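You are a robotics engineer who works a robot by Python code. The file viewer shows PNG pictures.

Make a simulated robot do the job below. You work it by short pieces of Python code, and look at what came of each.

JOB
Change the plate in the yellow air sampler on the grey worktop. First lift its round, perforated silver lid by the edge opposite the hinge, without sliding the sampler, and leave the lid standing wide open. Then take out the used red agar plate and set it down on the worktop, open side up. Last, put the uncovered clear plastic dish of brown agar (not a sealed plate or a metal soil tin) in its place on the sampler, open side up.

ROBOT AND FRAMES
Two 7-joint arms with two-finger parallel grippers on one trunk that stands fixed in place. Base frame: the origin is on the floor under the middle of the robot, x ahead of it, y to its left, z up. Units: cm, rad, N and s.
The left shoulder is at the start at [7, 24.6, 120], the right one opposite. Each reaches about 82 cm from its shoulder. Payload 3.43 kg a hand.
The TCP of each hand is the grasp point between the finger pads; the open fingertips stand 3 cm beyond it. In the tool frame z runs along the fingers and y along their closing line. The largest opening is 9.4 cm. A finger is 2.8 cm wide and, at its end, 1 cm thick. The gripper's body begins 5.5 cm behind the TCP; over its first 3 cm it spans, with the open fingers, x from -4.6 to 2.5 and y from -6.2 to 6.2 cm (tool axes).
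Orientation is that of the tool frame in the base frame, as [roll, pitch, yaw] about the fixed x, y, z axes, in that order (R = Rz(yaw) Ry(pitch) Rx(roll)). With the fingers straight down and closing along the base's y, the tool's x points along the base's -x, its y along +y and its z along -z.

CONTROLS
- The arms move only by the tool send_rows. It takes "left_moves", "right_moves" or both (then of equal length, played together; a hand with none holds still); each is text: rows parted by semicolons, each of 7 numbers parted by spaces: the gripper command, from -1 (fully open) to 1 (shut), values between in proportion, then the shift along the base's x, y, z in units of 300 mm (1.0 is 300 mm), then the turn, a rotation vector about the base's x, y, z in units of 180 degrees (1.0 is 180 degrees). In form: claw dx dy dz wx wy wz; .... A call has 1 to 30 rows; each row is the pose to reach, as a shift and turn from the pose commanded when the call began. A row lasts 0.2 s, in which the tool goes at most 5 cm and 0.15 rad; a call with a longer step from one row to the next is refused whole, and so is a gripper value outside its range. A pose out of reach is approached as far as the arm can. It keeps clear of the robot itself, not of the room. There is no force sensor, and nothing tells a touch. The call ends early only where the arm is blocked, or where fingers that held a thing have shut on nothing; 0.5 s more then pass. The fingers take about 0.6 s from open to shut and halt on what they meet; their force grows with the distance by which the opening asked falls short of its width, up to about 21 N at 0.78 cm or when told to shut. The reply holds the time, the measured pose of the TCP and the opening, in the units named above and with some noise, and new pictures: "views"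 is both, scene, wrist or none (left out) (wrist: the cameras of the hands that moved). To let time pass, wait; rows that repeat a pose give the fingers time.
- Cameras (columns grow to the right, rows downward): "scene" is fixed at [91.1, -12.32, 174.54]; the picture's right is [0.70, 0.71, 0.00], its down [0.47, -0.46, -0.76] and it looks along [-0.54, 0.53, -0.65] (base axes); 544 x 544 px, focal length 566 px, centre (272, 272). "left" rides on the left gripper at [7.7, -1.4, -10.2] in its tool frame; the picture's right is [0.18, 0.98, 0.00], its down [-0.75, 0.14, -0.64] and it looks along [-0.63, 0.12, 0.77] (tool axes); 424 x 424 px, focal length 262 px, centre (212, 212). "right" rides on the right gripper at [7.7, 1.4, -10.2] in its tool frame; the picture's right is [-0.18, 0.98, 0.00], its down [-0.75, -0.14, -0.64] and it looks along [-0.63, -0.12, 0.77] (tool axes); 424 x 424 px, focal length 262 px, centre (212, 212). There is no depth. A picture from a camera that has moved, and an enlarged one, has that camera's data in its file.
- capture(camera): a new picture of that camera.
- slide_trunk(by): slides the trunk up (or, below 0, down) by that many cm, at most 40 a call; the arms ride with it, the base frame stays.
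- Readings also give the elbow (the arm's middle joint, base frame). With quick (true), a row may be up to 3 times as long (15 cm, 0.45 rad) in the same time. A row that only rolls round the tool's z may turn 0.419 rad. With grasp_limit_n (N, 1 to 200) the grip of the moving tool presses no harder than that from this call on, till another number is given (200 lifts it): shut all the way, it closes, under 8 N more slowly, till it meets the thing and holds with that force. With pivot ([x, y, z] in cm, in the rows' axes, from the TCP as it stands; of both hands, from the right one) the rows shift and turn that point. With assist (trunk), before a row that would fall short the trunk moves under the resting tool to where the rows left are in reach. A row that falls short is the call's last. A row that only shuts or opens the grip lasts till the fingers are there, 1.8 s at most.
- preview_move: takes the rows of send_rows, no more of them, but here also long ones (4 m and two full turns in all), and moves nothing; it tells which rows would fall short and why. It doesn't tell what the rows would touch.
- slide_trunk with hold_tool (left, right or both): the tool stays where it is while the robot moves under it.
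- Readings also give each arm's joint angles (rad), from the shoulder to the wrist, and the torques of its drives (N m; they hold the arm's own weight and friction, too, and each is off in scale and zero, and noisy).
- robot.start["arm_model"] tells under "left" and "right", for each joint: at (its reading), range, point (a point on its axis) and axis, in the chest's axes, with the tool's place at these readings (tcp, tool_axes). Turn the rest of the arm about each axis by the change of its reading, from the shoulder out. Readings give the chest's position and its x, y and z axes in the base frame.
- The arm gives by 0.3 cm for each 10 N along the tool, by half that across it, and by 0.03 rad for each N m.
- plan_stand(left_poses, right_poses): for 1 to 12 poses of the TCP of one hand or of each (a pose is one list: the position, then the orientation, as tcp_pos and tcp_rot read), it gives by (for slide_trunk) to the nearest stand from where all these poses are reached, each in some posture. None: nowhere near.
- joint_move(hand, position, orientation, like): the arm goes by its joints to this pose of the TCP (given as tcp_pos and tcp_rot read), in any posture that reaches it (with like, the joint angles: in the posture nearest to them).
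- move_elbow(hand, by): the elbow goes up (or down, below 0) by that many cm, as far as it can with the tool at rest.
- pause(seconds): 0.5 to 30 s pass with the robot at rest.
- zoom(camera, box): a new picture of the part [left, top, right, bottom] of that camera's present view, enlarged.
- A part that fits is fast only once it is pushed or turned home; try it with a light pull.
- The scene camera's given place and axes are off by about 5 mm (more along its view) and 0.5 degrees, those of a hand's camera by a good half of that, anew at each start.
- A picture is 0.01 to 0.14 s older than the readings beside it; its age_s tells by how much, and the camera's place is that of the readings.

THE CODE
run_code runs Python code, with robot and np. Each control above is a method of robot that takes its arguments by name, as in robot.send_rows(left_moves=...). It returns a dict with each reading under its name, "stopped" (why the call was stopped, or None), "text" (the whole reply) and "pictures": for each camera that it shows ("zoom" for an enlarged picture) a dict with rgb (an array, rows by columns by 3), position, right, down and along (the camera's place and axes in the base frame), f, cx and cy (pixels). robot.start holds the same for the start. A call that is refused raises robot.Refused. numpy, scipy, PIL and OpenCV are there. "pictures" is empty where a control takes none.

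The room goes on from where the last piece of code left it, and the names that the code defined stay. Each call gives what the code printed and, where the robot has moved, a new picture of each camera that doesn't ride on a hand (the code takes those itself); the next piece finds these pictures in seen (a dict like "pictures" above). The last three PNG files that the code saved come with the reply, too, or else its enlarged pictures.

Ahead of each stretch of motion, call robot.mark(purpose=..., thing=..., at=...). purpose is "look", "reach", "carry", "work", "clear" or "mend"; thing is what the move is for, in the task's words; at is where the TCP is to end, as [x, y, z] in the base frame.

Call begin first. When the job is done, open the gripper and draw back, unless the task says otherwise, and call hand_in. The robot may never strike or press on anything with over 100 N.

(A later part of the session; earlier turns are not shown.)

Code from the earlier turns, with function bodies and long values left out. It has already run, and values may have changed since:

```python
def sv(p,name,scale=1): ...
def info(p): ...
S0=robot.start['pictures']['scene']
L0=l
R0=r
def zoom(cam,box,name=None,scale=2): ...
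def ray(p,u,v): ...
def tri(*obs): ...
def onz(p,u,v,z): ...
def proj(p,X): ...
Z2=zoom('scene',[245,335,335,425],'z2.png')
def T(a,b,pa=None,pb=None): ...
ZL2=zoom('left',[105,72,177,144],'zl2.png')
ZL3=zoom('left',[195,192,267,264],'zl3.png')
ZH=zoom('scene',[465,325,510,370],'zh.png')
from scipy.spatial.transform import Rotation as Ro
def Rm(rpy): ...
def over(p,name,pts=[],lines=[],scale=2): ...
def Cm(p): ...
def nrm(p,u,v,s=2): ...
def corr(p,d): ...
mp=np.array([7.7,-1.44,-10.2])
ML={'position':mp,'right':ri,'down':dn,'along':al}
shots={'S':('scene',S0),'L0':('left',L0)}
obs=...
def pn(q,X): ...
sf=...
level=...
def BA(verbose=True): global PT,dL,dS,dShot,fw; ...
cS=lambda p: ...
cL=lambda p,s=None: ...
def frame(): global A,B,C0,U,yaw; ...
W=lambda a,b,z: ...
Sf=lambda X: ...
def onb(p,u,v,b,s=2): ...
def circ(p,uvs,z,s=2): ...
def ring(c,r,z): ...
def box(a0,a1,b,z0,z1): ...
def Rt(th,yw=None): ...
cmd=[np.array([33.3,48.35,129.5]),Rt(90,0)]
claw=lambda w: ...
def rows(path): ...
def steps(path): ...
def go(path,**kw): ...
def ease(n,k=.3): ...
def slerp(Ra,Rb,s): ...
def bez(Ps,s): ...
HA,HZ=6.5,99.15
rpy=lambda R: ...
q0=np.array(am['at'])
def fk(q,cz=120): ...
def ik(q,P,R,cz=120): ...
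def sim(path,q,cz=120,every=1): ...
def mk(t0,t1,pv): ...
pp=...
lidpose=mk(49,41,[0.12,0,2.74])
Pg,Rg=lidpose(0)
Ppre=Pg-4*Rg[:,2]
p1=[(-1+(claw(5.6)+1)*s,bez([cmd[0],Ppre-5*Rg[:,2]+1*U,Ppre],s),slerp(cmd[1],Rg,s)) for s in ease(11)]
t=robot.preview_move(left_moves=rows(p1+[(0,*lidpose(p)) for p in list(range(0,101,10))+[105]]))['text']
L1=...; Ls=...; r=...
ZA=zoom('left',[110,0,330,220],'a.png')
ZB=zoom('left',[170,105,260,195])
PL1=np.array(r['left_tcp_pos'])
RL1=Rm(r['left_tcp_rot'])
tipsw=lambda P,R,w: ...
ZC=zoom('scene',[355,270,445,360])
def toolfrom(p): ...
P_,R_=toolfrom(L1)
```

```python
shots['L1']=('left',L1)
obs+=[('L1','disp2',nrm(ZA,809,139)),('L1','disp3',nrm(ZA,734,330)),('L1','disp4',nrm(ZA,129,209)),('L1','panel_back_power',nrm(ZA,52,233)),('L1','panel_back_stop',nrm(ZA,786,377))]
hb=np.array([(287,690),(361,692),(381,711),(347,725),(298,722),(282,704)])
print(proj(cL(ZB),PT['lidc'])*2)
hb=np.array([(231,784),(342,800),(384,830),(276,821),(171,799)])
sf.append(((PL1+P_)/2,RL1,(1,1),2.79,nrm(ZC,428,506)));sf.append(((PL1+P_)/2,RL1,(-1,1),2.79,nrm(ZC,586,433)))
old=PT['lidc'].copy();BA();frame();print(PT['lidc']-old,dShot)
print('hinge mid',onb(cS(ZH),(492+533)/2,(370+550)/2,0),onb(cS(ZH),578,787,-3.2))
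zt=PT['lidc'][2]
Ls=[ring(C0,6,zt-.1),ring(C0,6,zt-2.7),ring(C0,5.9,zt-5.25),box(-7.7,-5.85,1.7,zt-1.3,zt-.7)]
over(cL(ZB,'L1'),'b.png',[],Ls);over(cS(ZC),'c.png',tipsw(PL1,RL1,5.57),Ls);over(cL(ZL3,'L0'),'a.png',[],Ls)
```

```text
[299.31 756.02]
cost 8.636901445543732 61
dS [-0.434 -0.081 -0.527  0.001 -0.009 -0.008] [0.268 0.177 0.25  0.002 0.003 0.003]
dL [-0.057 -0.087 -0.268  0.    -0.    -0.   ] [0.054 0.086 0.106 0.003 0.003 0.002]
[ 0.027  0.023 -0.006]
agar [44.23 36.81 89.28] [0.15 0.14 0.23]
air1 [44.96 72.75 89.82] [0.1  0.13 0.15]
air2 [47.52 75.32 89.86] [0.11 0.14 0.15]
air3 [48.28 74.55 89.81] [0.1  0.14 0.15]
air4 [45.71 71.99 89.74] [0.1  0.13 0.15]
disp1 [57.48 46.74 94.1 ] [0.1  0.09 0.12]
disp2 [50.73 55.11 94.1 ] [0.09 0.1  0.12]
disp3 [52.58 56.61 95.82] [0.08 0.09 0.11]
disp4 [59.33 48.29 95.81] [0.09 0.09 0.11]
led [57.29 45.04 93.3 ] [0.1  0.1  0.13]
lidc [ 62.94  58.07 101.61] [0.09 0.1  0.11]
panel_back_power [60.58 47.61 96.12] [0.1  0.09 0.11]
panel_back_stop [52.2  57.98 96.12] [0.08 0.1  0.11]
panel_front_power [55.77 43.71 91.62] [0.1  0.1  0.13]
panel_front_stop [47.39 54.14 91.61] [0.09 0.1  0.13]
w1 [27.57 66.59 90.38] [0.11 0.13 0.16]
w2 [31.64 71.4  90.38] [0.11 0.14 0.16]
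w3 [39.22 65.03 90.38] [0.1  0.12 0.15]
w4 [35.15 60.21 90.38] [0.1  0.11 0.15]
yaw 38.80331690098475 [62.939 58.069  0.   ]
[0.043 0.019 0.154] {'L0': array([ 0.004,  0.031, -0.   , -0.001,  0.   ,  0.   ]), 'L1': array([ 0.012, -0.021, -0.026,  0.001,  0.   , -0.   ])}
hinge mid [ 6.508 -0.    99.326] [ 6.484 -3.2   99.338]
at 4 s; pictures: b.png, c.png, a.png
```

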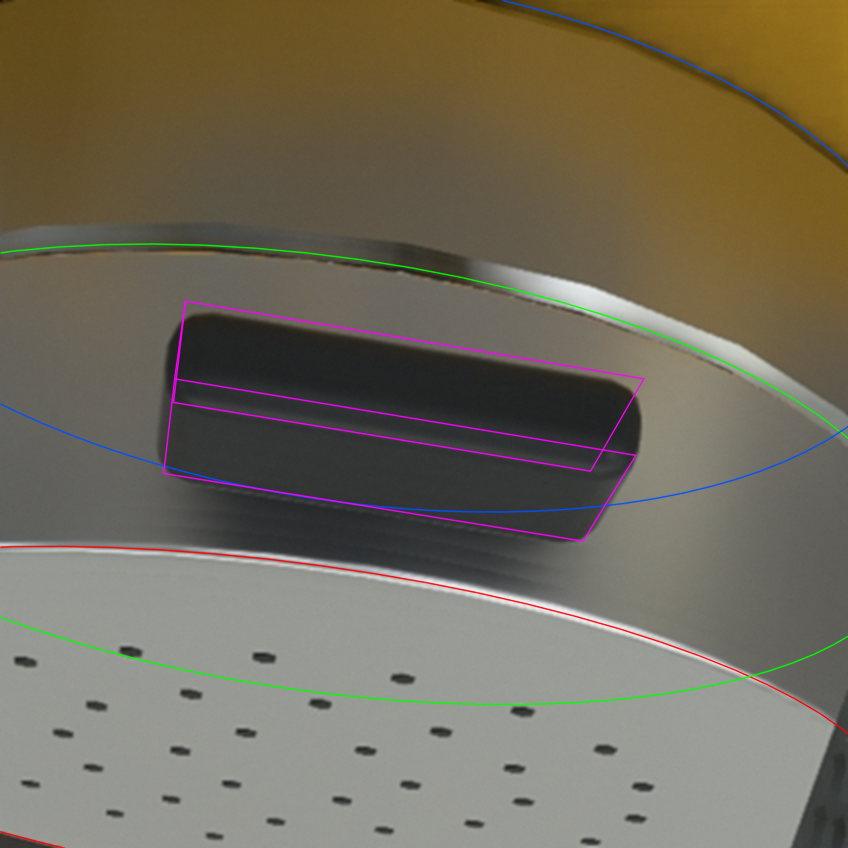

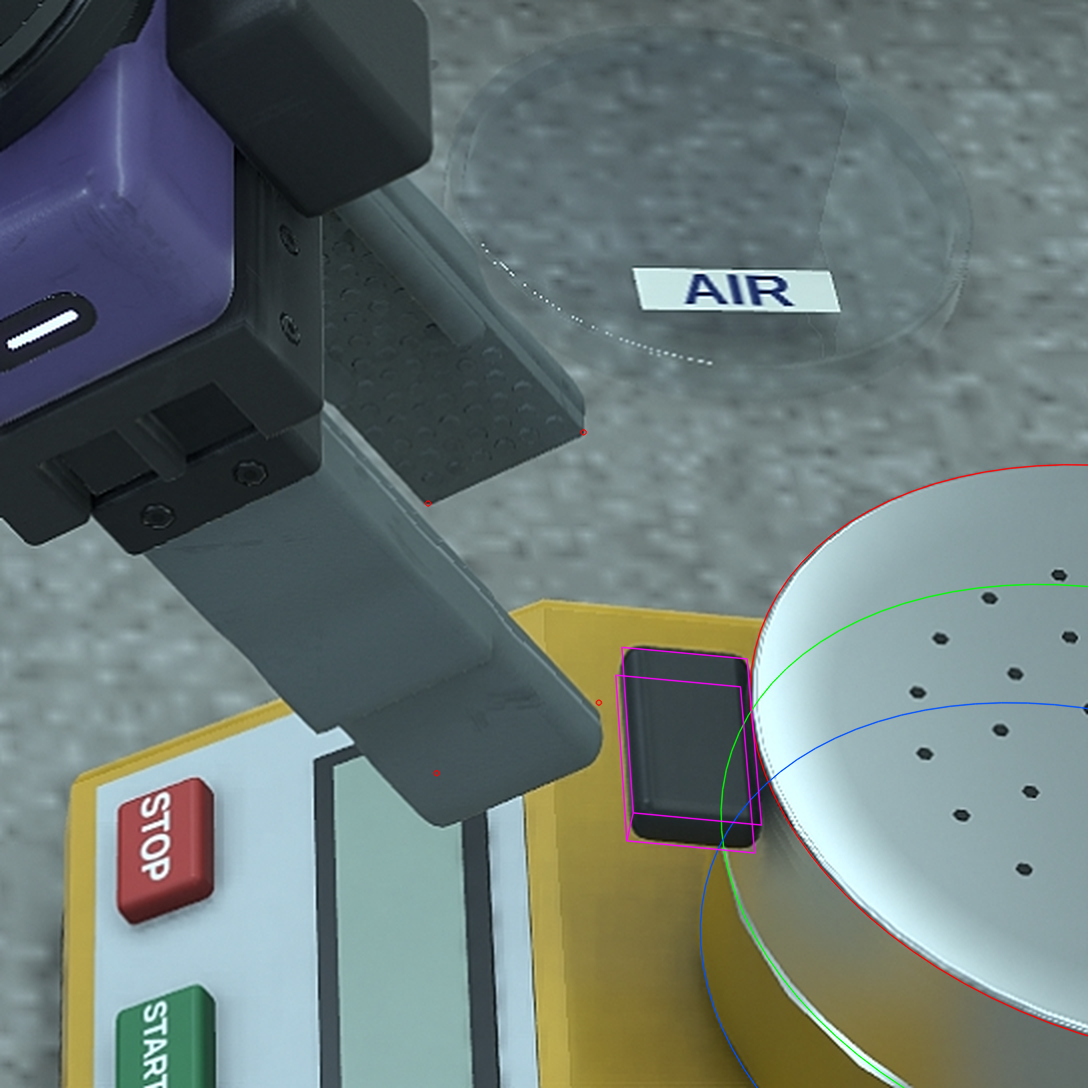

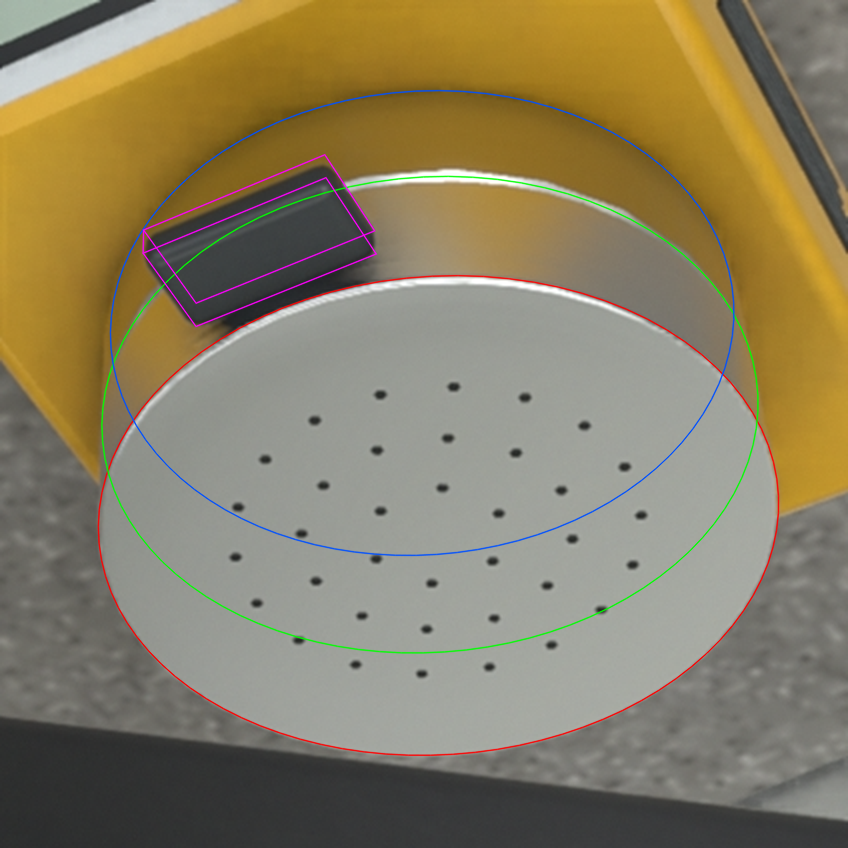

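```python
HZ=99.33;PZ=100.62
Pg,Rg=lidpose(0)
robot.mark(purpose='reach',thing="tab at the front edge of the sampler's lid",at=Pg.round(1).tolist())
p=[(claw(5.6-1.3*s),bez([cmd[0],Pg],s),slerp(cmd[1],Rg,s)) for s in ease(4)]+[(1,Pg,Rg)]
r=go(p,grasp_limit_n=5)
ZB2=zoom('left',[150,105,280,235]);over(cL(ZB2),'a.png',[],Ls)
ZC2=zoom('scene',[365,285,455,375]);over(cS(ZC2),'b.png',[],Ls)
```

```text
stopped None tcp [55.95, 52.45, 103.0] err [-0.032 -0.025  0.233] [-0.006  0.003 -0.001] w 3.56 
q [2.47, -0.161, -0.74, 1.758, 1.201, -0.431, -0.503] tau [20.4, -5.34, -6.19, -6.42, 0.11, 0.66, -0.06] elbow [26.44, 22.08, 132.62] chest [0.11, 0.07, 111.11]
at 7 s; pictures: scene, a.png, b.png
```

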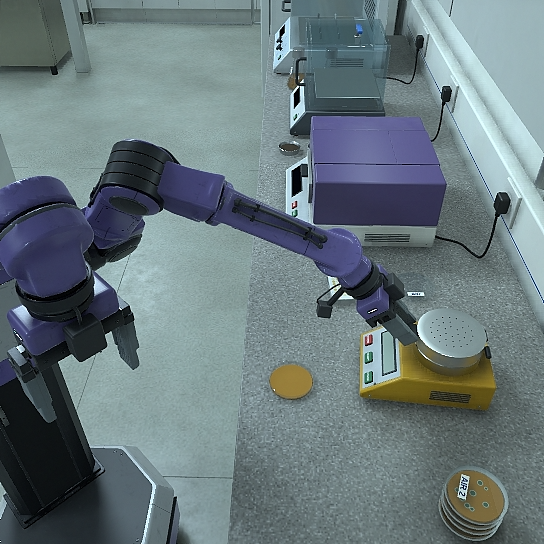

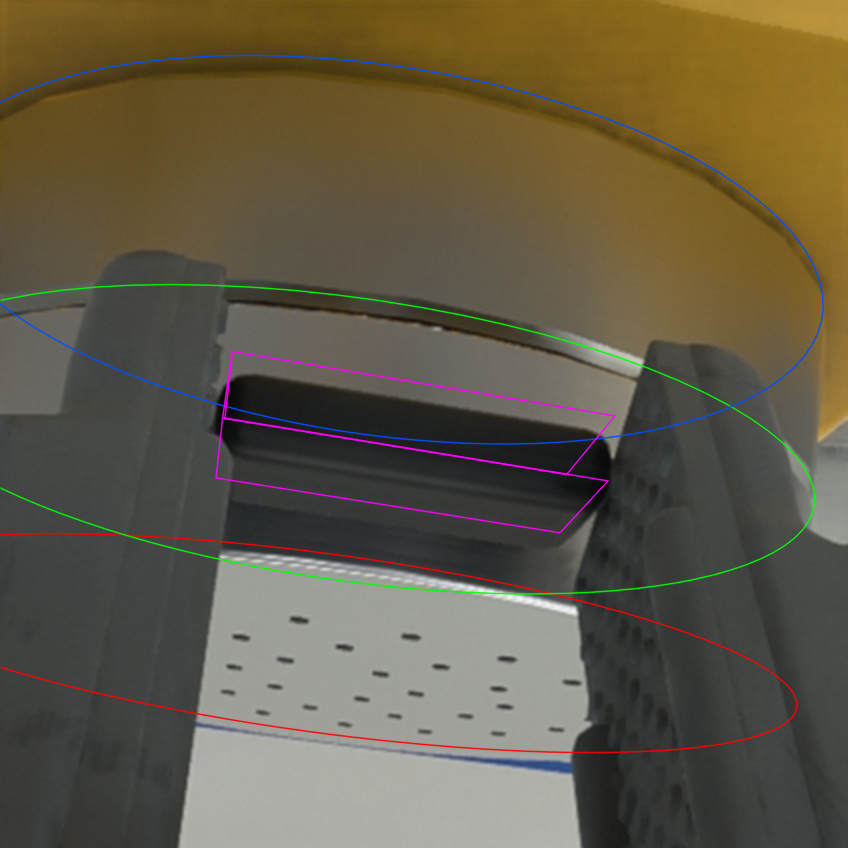

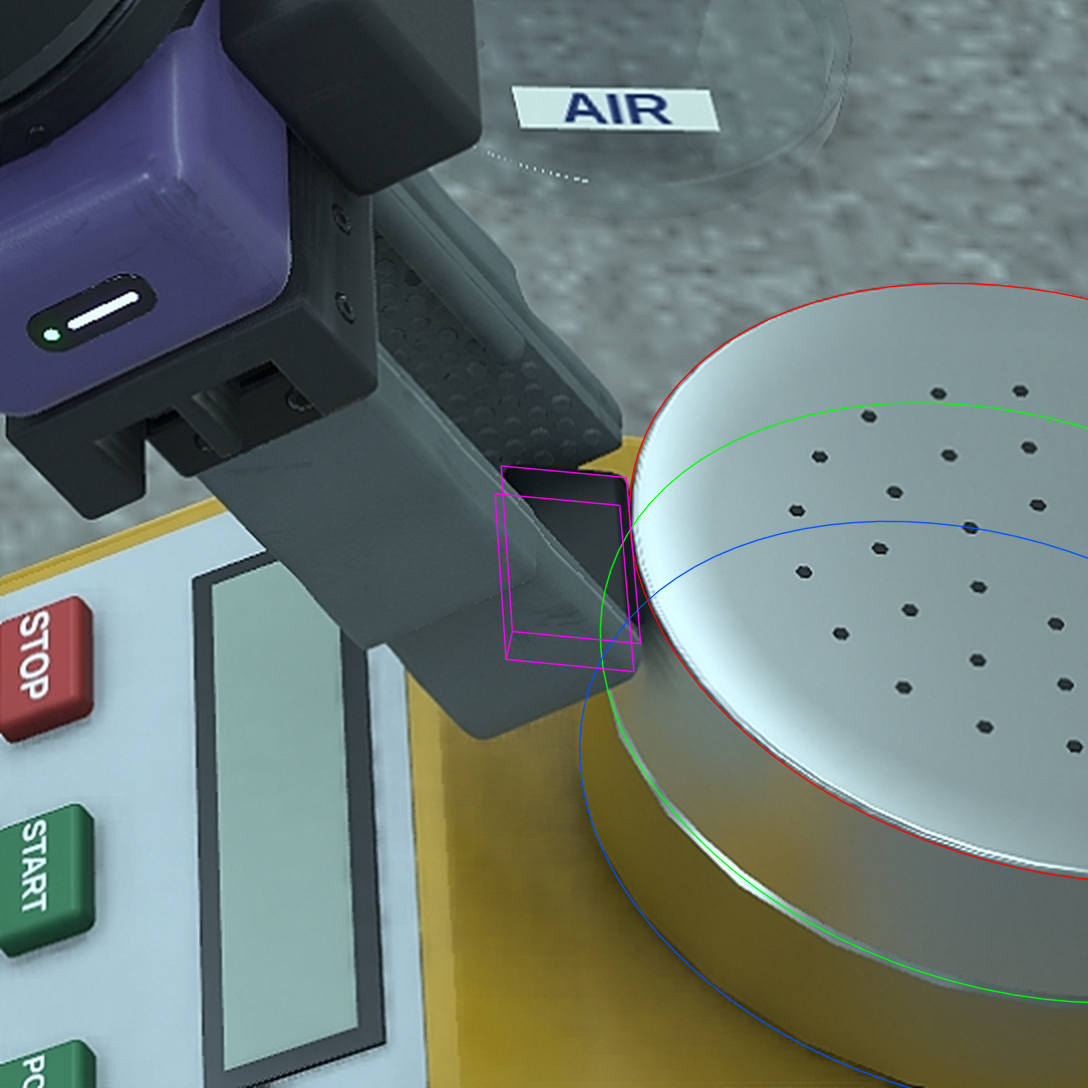

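```python
def lidrot(X,phi):
    H=W(HA,0,HZ);return H+Ro.from_rotvec(B*np.radians(phi)).apply(np.array(X)-H)
def lp2(phi):
    P,R=lidpose(phi);f=np.radians(phi);rdir=np.cos(f)*A-np.sin(f)*U
    return P+rdir*(0.15*np.sin(np.pi*min(phi,90)/90)-0.1*max(0,phi-80)/20),R
def lidL(phi): return [lidrot(Ls[0],phi),lidrot(Ls[1],phi),Ls[2],lidrot(Ls[3],phi),[PT[k] for k in('disp1','disp2','disp3','disp4','disp1')]]
robot.mark(purpose='work',thing="sampler's lid",at=lp2(94)[0].round(1).tolist())
p=[(1,*lp2(94*s)) for s in ease(20,.25)];print(steps(p))
r=go(p,views='wrist')
over(cL(r['pictures']['left']),'a.png',[],lidL(94))
ZC3=zoom('scene',[350,235,544,429]);over(cS(ZC3),'b.png',[],lidL(94))
```

```text
(np.float64(1.4774913777900391), 0.008749917316665029)
stopped None tcp [68.22, 62.41, 114.97] err [0.    0.095 0.069] [ 0.002 -0.001  0.003] w 3.6 
q [2.14, 0.157, -0.997, 0.775, 1.04, -0.857, 0.099] tau [25.26, -7.97, -3.57, -5.95, 0.36, 0.72, -0.1] elbow [31.36, 31.71, 125.17] chest [0.07, 0.1, 111.09]
at 11 s; pictures: scene, a.png, b.png
```

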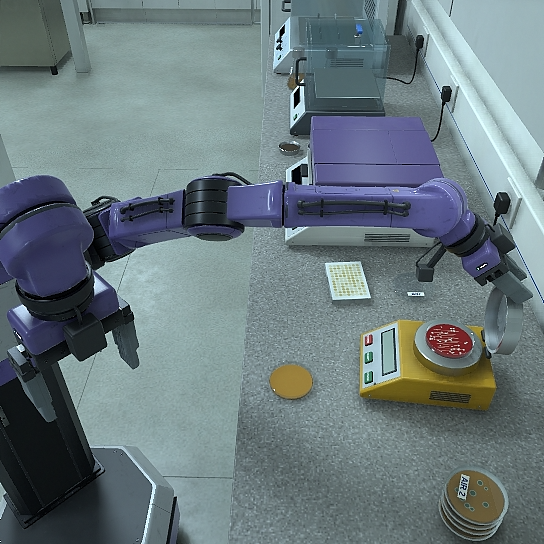

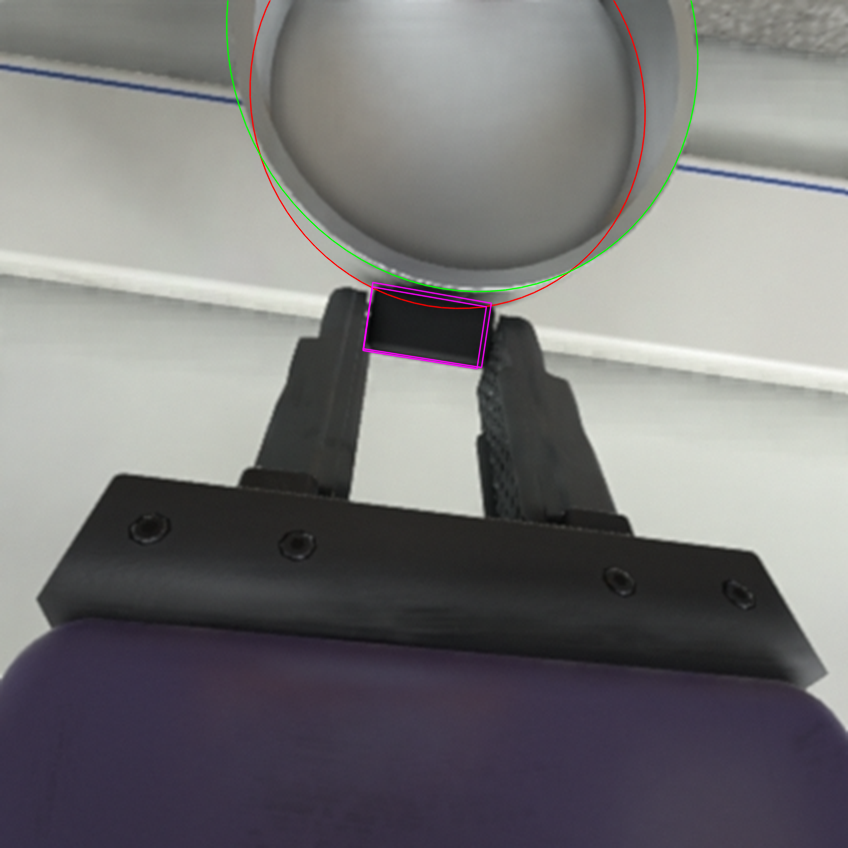

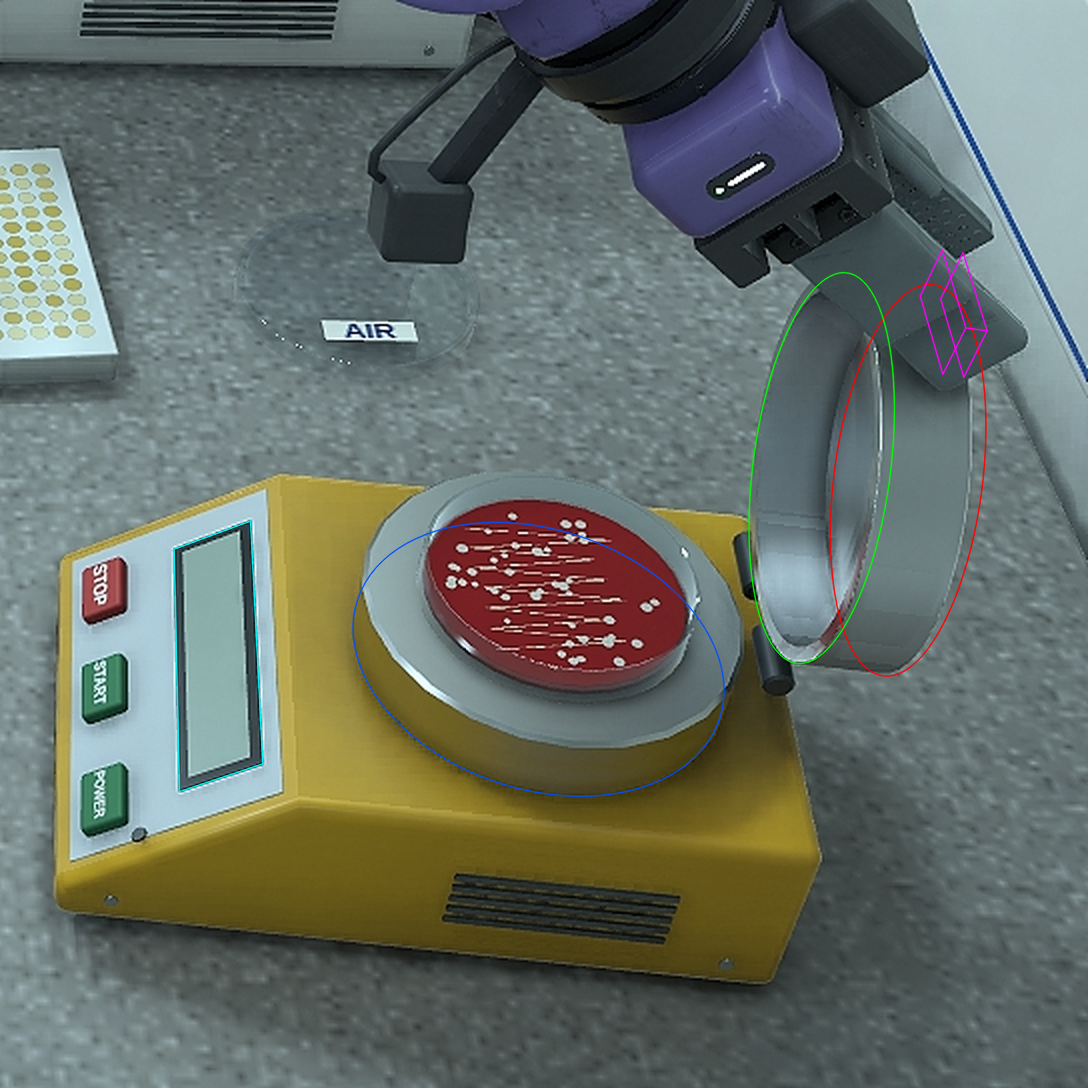

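```python
robot.mark(purpose='work',thing="sampler's lid",at=lp2(103)[0].round(1).tolist())
p=[(1,*lp2(94+9*s)) for s in ease(4,.25)]
r=go(p)
ZC4=zoom('scene',[350,235,544,429]);over(cS(ZC4),'b.png',[],lidL(101))
ZP=zoom('scene',[406,296,496,386],'a.png')
```

```text
stopped None tcp [69.95, 63.75, 114.34] err [ 0.09   0.116 -0.068] [-0.002  0.003  0.003] w 3.6 
q [2.039, 0.278, -1.004, 0.515, 1.025, -0.942, 0.229] tau [24.87, -6.78, -2.81, -5.78, 0.27, 0.91, -0.06] elbow [32.06, 34.83, 121.94] chest [0.07, 0.11, 111.09]
at 12 s; pictures: scene, b.png, a.png
```

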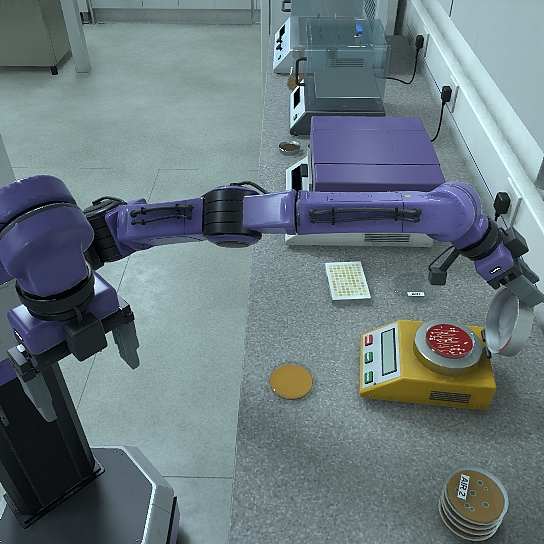

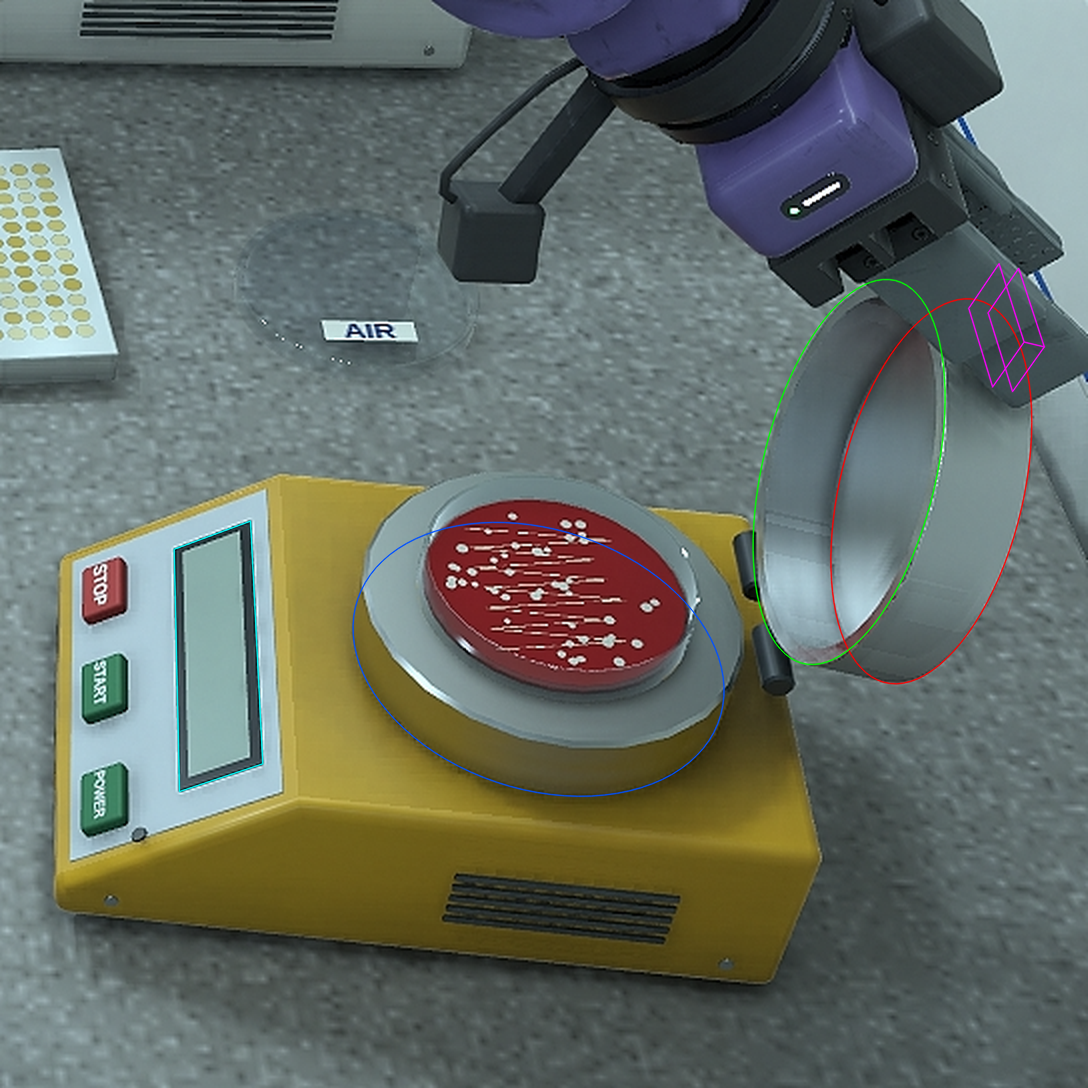

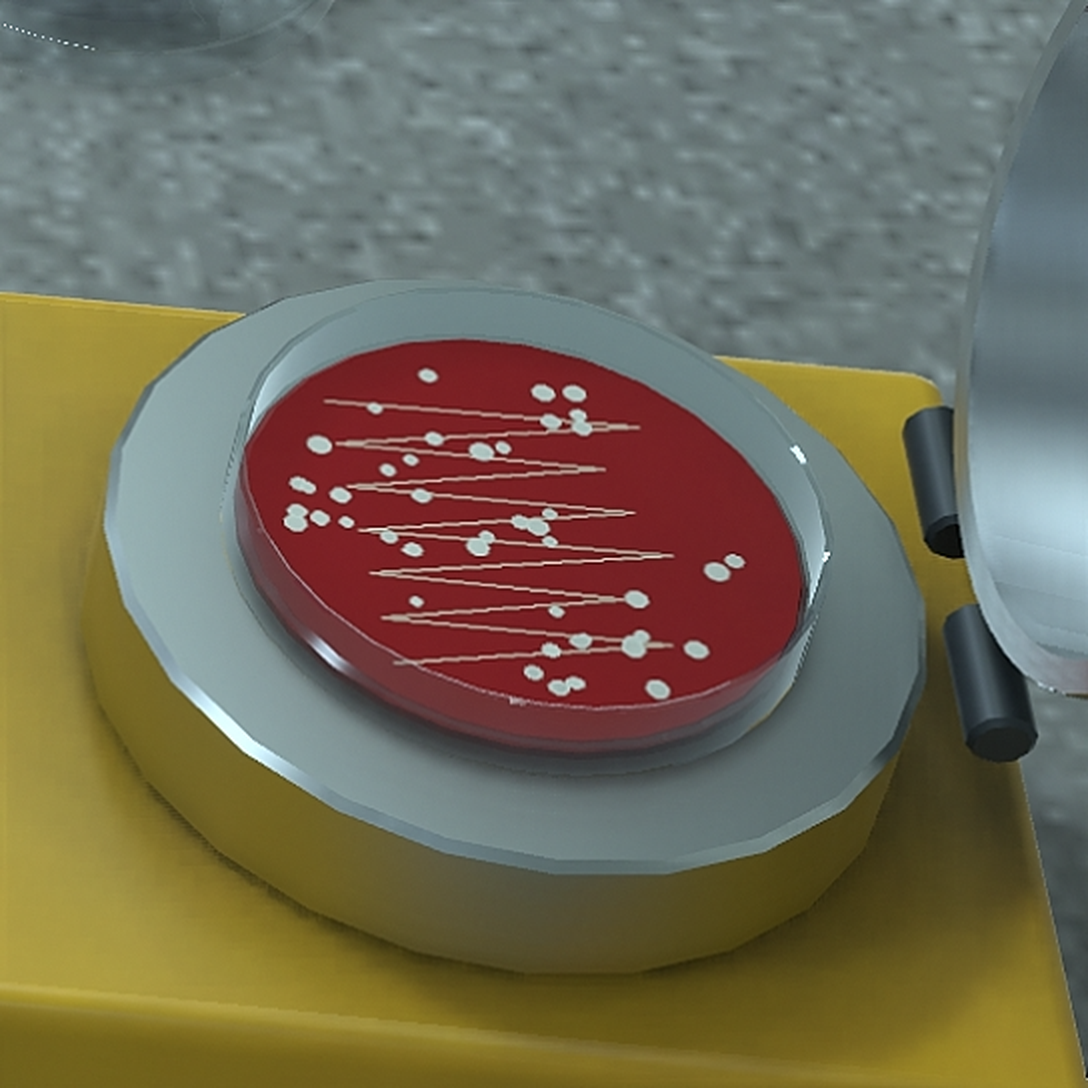

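```python
for z in (100.1,100.3,100.5):
    c,e=circ(cS(ZP),[(239,440),(270,367),(345,310),(460,289),(798,454),(826,556),(600,709),(517,701),(300,568),(760,672)],z);print(z,Sf(np.r_[c[:2],z]),c[2],e)
TH=73
def tippose(tip,th=TH,yw=None):
    R=Rt(th,yw);return np.array(tip)-3*R[:,2],R
t0=cmd[0]+3*cmd[1][:,2];print(Sf(t0))
ctrl=[t0,W(2,0,116),W(-1.5,0,110),W(0,0,102.2)]
p=[(claw(min(9.4,5.6+3.8*s*1.6)),*tippose(bez(ctrl,s),41+(TH-41)*s)) for s in ease(11)]
print(steps(p))
t=robot.preview_move(left_moves=rows(p+[(-1,*tippose(W(.3,0,99.5)))]))['text'];print(t)
sim(p,r['left_joint angles'],111,2)
if 'every row' in t:
    robot.mark(purpose='clear',thing="sampler's lid",at=cmd[0].round(1).tolist())
    r=go([(claw(5.6),cmd[0],cmd[1])])
    robot.mark(purpose='reach',thing="used red agar plate",at=tippose(W(.3,0,99.6))[0].round(1).tolist())
    r=go(p,views='wrist');L2=r['pictures']['left']
    Lp=[ring(C0,4.25,100.3),ring(C0,4.25,98.9),ring(C0,5.75,98.9)]
    ZD=zoom('left',[105,70,315,280]);over(cL(ZD),'a.png',[],Lp)
    ZC5=zoom('scene',[350,235,544,429]);over(cS(ZC5),'b.png',[],lidL(101))
```

```text
100.1 [  0.077   0.222 100.1  ] 4.2214913453796274 0.13726865804137578
100.3 [  0.017   0.027 100.3  ] 4.210210725018525 0.13690185028753987
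100.5 [ -0.044  -0.168 100.5  ] 4.198930104655015 0.1365350425574441
[ 11.144   0.    112.44 ]
(np.float64(2.4027166997810623), 0.07253316371924505)
every row is in reach
1 [ 2.06  0.26 -1.    0.56  1.03 -0.94  0.21] 0.0 elbow [ 32.  34. 122.] wr [ 58.  54. 127.] 61.6
3 [ 2.19  0.15 -0.99  0.79  1.03 -1.    0.16] 0.0 elbow [ 31.  31. 126.] wr [ 56.  53. 129.] 59.9
5 [ 2.27  0.07 -0.97  0.94  1.03 -1.12  0.17] 0.0 elbow [ 30.  29. 128.] wr [ 55.  52. 130.] 58.3
7 [ 2.26  0.09 -0.93  0.97  1.03 -1.23  0.22] 0.0 elbow [ 30.  29. 128.] wr [ 55.  52. 128.] 58.1
9 [ 2.17  0.16 -0.88  0.85  1.03 -1.35  0.3 ] 0.0 elbow [ 31.  32. 125.] wr [ 57.  53. 125.] 59.3
11 [ 2.11  0.21 -0.86  0.77  1.04 -1.41  0.34] 0.0 elbow [ 32.  33. 124.] wr [ 58.  54. 123.] 60.1
stopped None tcp [69.92, 63.73, 114.38] err [ 0.06   0.096 -0.028] [-0.003  0.002  0.   ] w 5.63 
q [2.035, 0.281, -1.004, 0.508, 1.025, -0.944, 0.232] tau [26.49, -5.14, -3.56, -4.95, 0.06, 0.82, -0.11] elbow [32.05, 34.71, 121.84] chest [0.09, 0.08, 111.09]
stopped None tcp [62.37, 57.45, 105.17] err [ 0.114 -0.069  0.101] [0.003 0.001 0.   ] w 9.39 
q [2.115, 0.209, -0.857, 0.775, 1.028, -1.401, 0.342] tau [24.66, -5.72, -3.66, -5.41, 0.0, 0.34, -0.1] elbow [31.93, 33.01, 123.75] chest [0.11, 0.08, 111.11]
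at 16 s; pictures: scene, a.png, b.png
```

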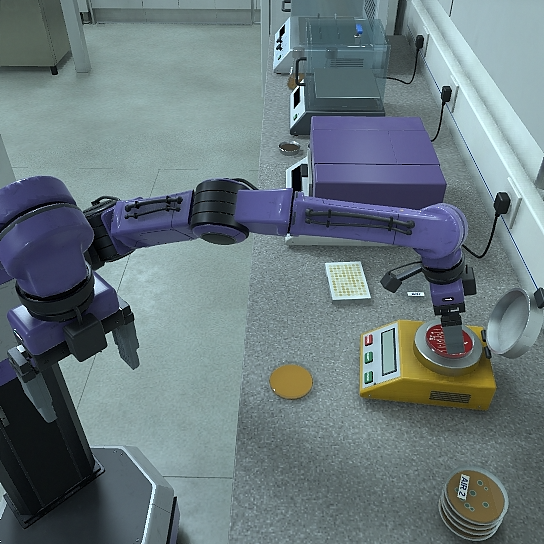

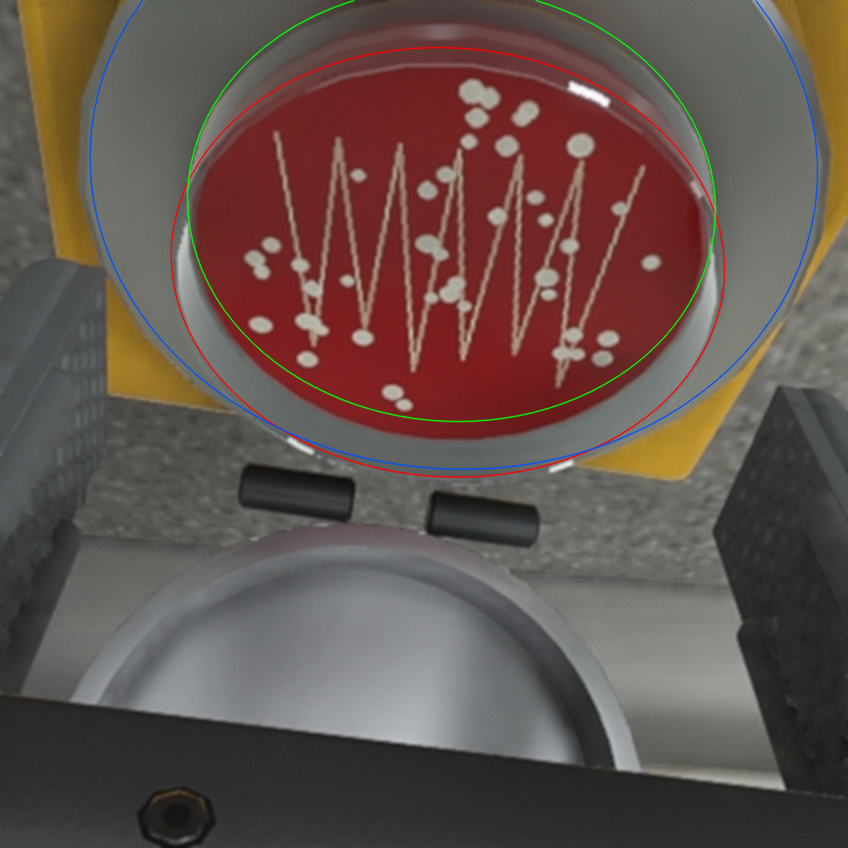

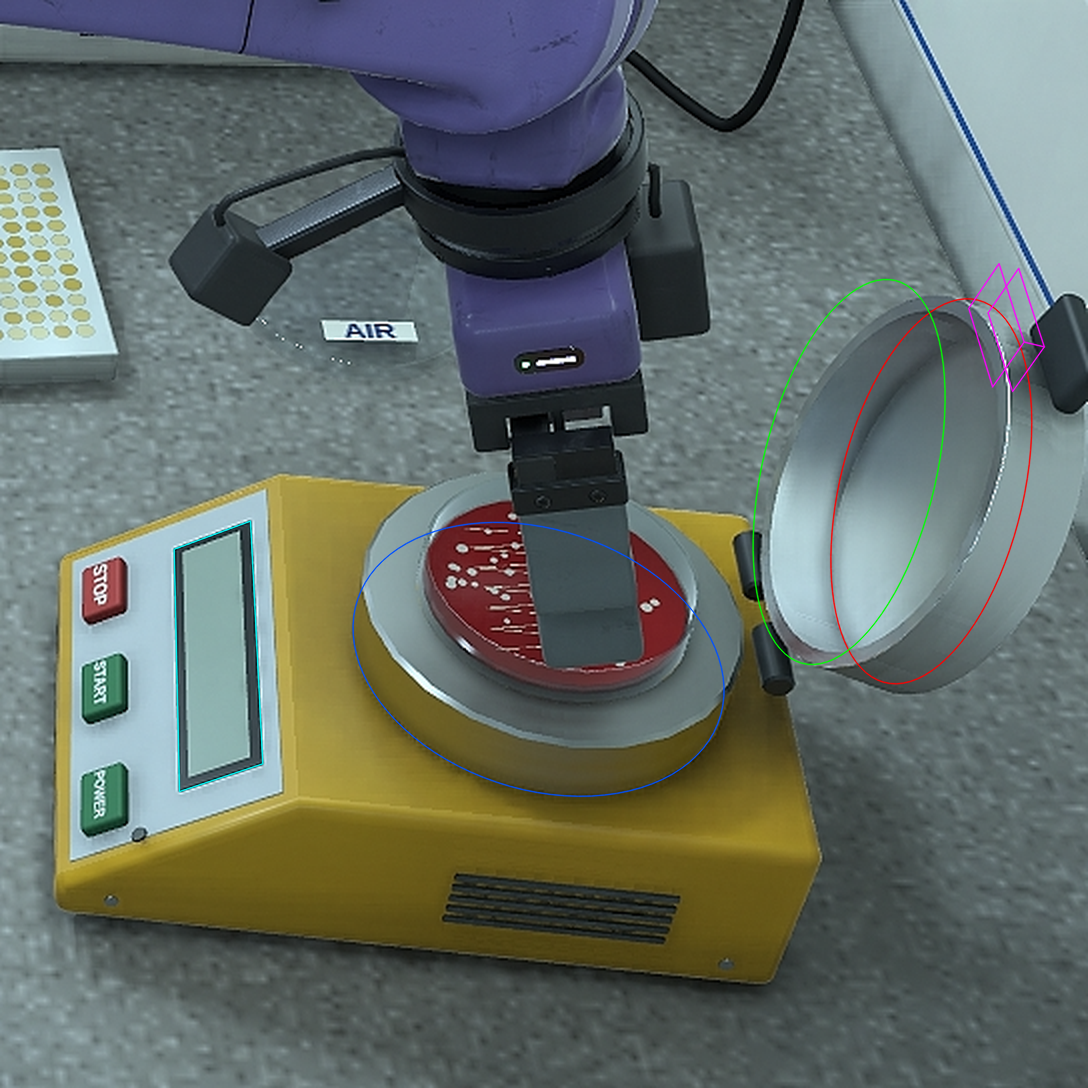

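```python
shots['L2']=('left',L2)
for k,a,b in [('c1',(319.5,444.5),(580.5,145.5)),('c2',(428.5,375.5),(651.5,263)),('c3',(658,689.5),(260.5,325)),('c4',(716.5,571.5),(393,392.5)),('c5',(574.5,393.5),(602.5,358.5)),('c6',(416.5,602),(358.5,175.5))]:
    obs+=[('S',k,nrm(ZP,*a)),('L2',k,nrm(ZD,*b))]
level.append(['c1','c2','c3','c4','c5','c6'])
BA(False);frame();print(PT['lidc'],PT['agar'],PT['w1'],PT['c1'],dShot)
ZE=zoom('left',[110,20,320,230],'a.png')
Lp=[ring(C0,4.22,100.3),ring(C0,4.22,98.9),ring(C0,5.8,98.9)]
over(cL(ZE,'L2'),'b.png',[],Lp);over(cS(ZP),'c.png',[],Lp)
```

```text
cost 9.441152691140516 73
dS [-0.438 -0.116 -0.576  0.    -0.009 -0.009] [0.259 0.172 0.236 0.002 0.003 0.002]
dL [-0.072 -0.122 -0.251 -0.001  0.001 -0.   ] [0.051 0.079 0.099 0.003 0.003 0.002]
[0.028 0.024 0.021]
yaw 38.84186760390897 [62.972 58.121  0.   ]
[ 62.972  58.121 101.615] [44.274 36.843 89.246] [27.59  66.625 90.346] [59.912 57.39  99.525] {'L0': array([ 0.007,  0.033, -0.004, -0.001,  0.   ,  0.   ]), 'L1': array([ 0.016, -0.007, -0.005,  0.   ,  0.   , -0.   ]), 'L2': array([-0.01 , -0.047, -0.018,  0.001,  0.   , -0.   ])}
at 16 s; pictures: a.png, b.png, c.png
```

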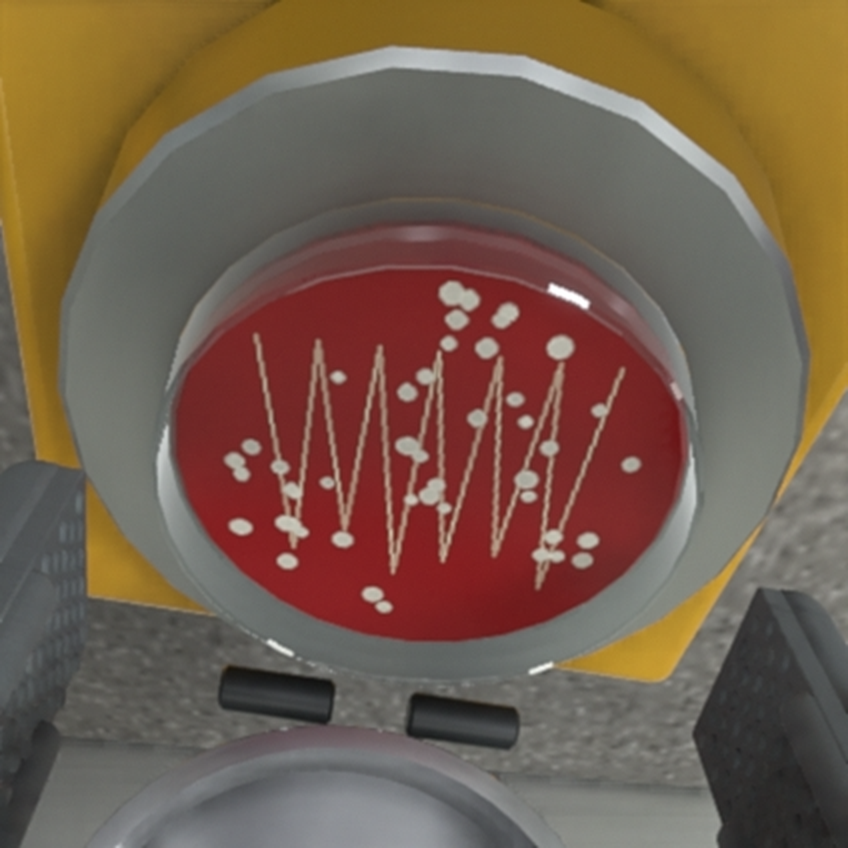

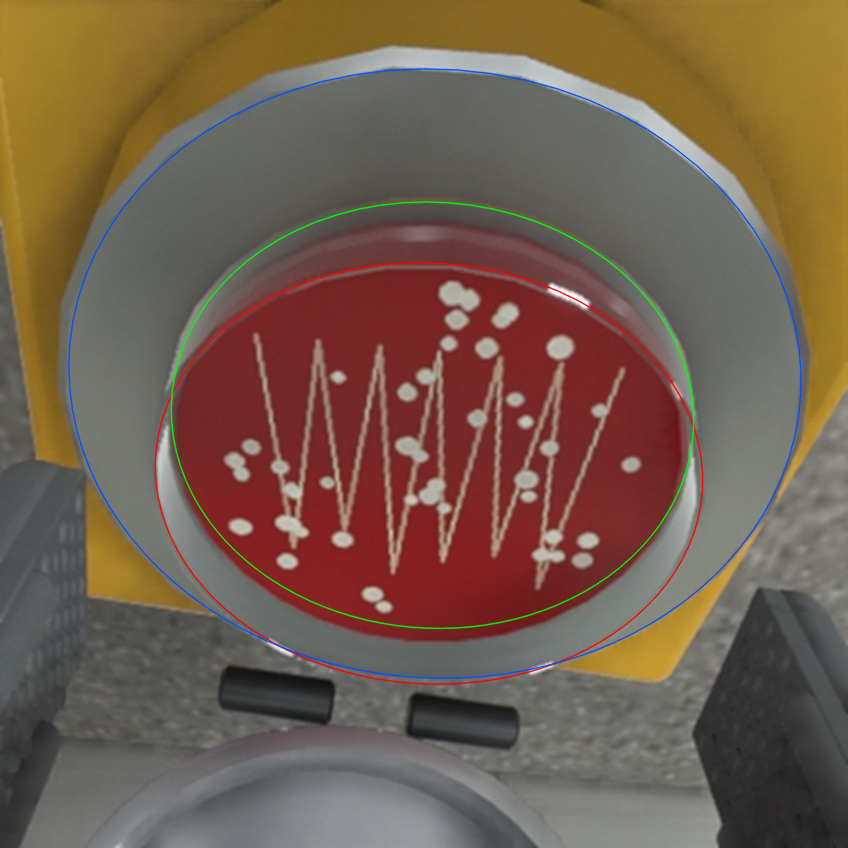

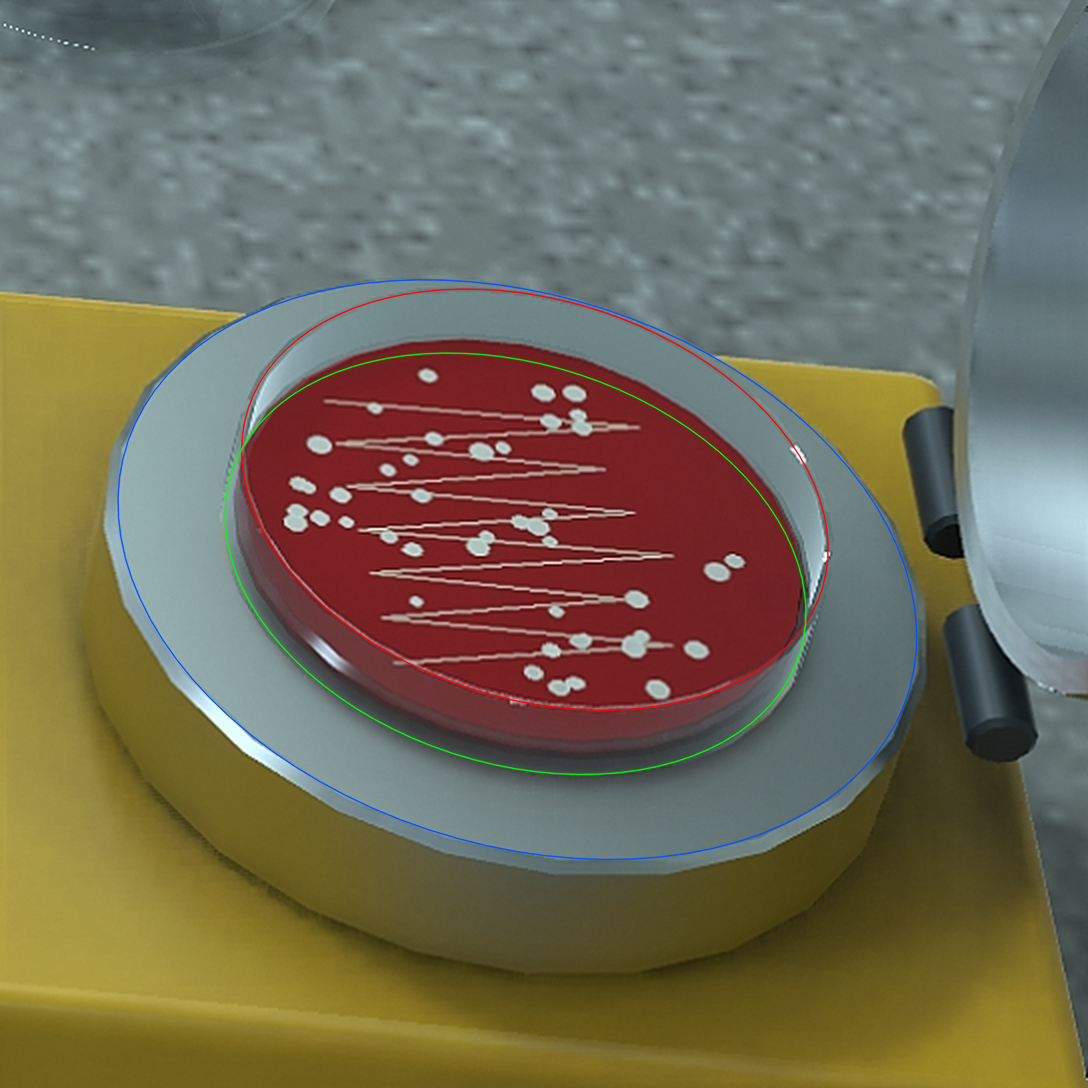

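```python
for z in (90.2,90.3,90.4):
  print(z,circ(cS(Z2),[(284,525),(467,324),(555,309),(833,535),(357,667),(560,739),(740,362)],z),circ(cL(ZL2,'L0'),[(147,390),(152,455),(202,561),(360,690),(531,702),(643,328),(660,595)],z))
tipG=W(.2,0,99.43)-np.array([.04,0,0]);Pg,Rg=tippose(tipG)
robot.mark(purpose='reach',thing="used red agar plate",at=Pg.round(1).tolist())
p=[(-1,bez([cmd[0],Pg+1.5*U,Pg],s),slerp(cmd[1],Rg,s)) for s in ease(4)]+[(1,Pg,Rg)]
r=go(p,grasp_limit_n=7)
ZE2=zoom('left',[90,70,330,310]);over(cL(ZE2),'a.png',[],Lp)
ZP2=zoom('scene',[406,296,496,386]);over(cS(ZP2),'b.png',[],Lp)
```

```text
90.2 (array([44.363, 36.906,  4.262]), np.float64(0.08105013592303134)) (array([44.384, 36.809,  4.233]), np.float64(0.029841944687613697))
90.3 (array([44.418, 36.848,  4.257]), np.float64(0.08095456096848785)) (array([44.345, 36.83 ,  4.225]), np.float64(0.029781873464442832))
90.4 (array([44.473, 36.789,  4.252]), np.float64(0.08085898602191044)) (array([44.307, 36.85 ,  4.216]), np.float64(0.029721802285086696))
stopped None tcp [62.36, 57.78, 102.28] err [-0.044  0.084 -0.019] [0.003 0.001 0.002] w 8.52 
q [2.07, 0.201, -0.869, 0.806, 1.061, -1.34, 0.295] tau [24.47, -4.84, -4.32, -5.74, 0.06, 0.16, -0.03] elbow [32.43, 32.46, 122.65] chest [0.14, 0.01, 111.06]
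at 18 s; pictures: scene, a.png, b.png
```

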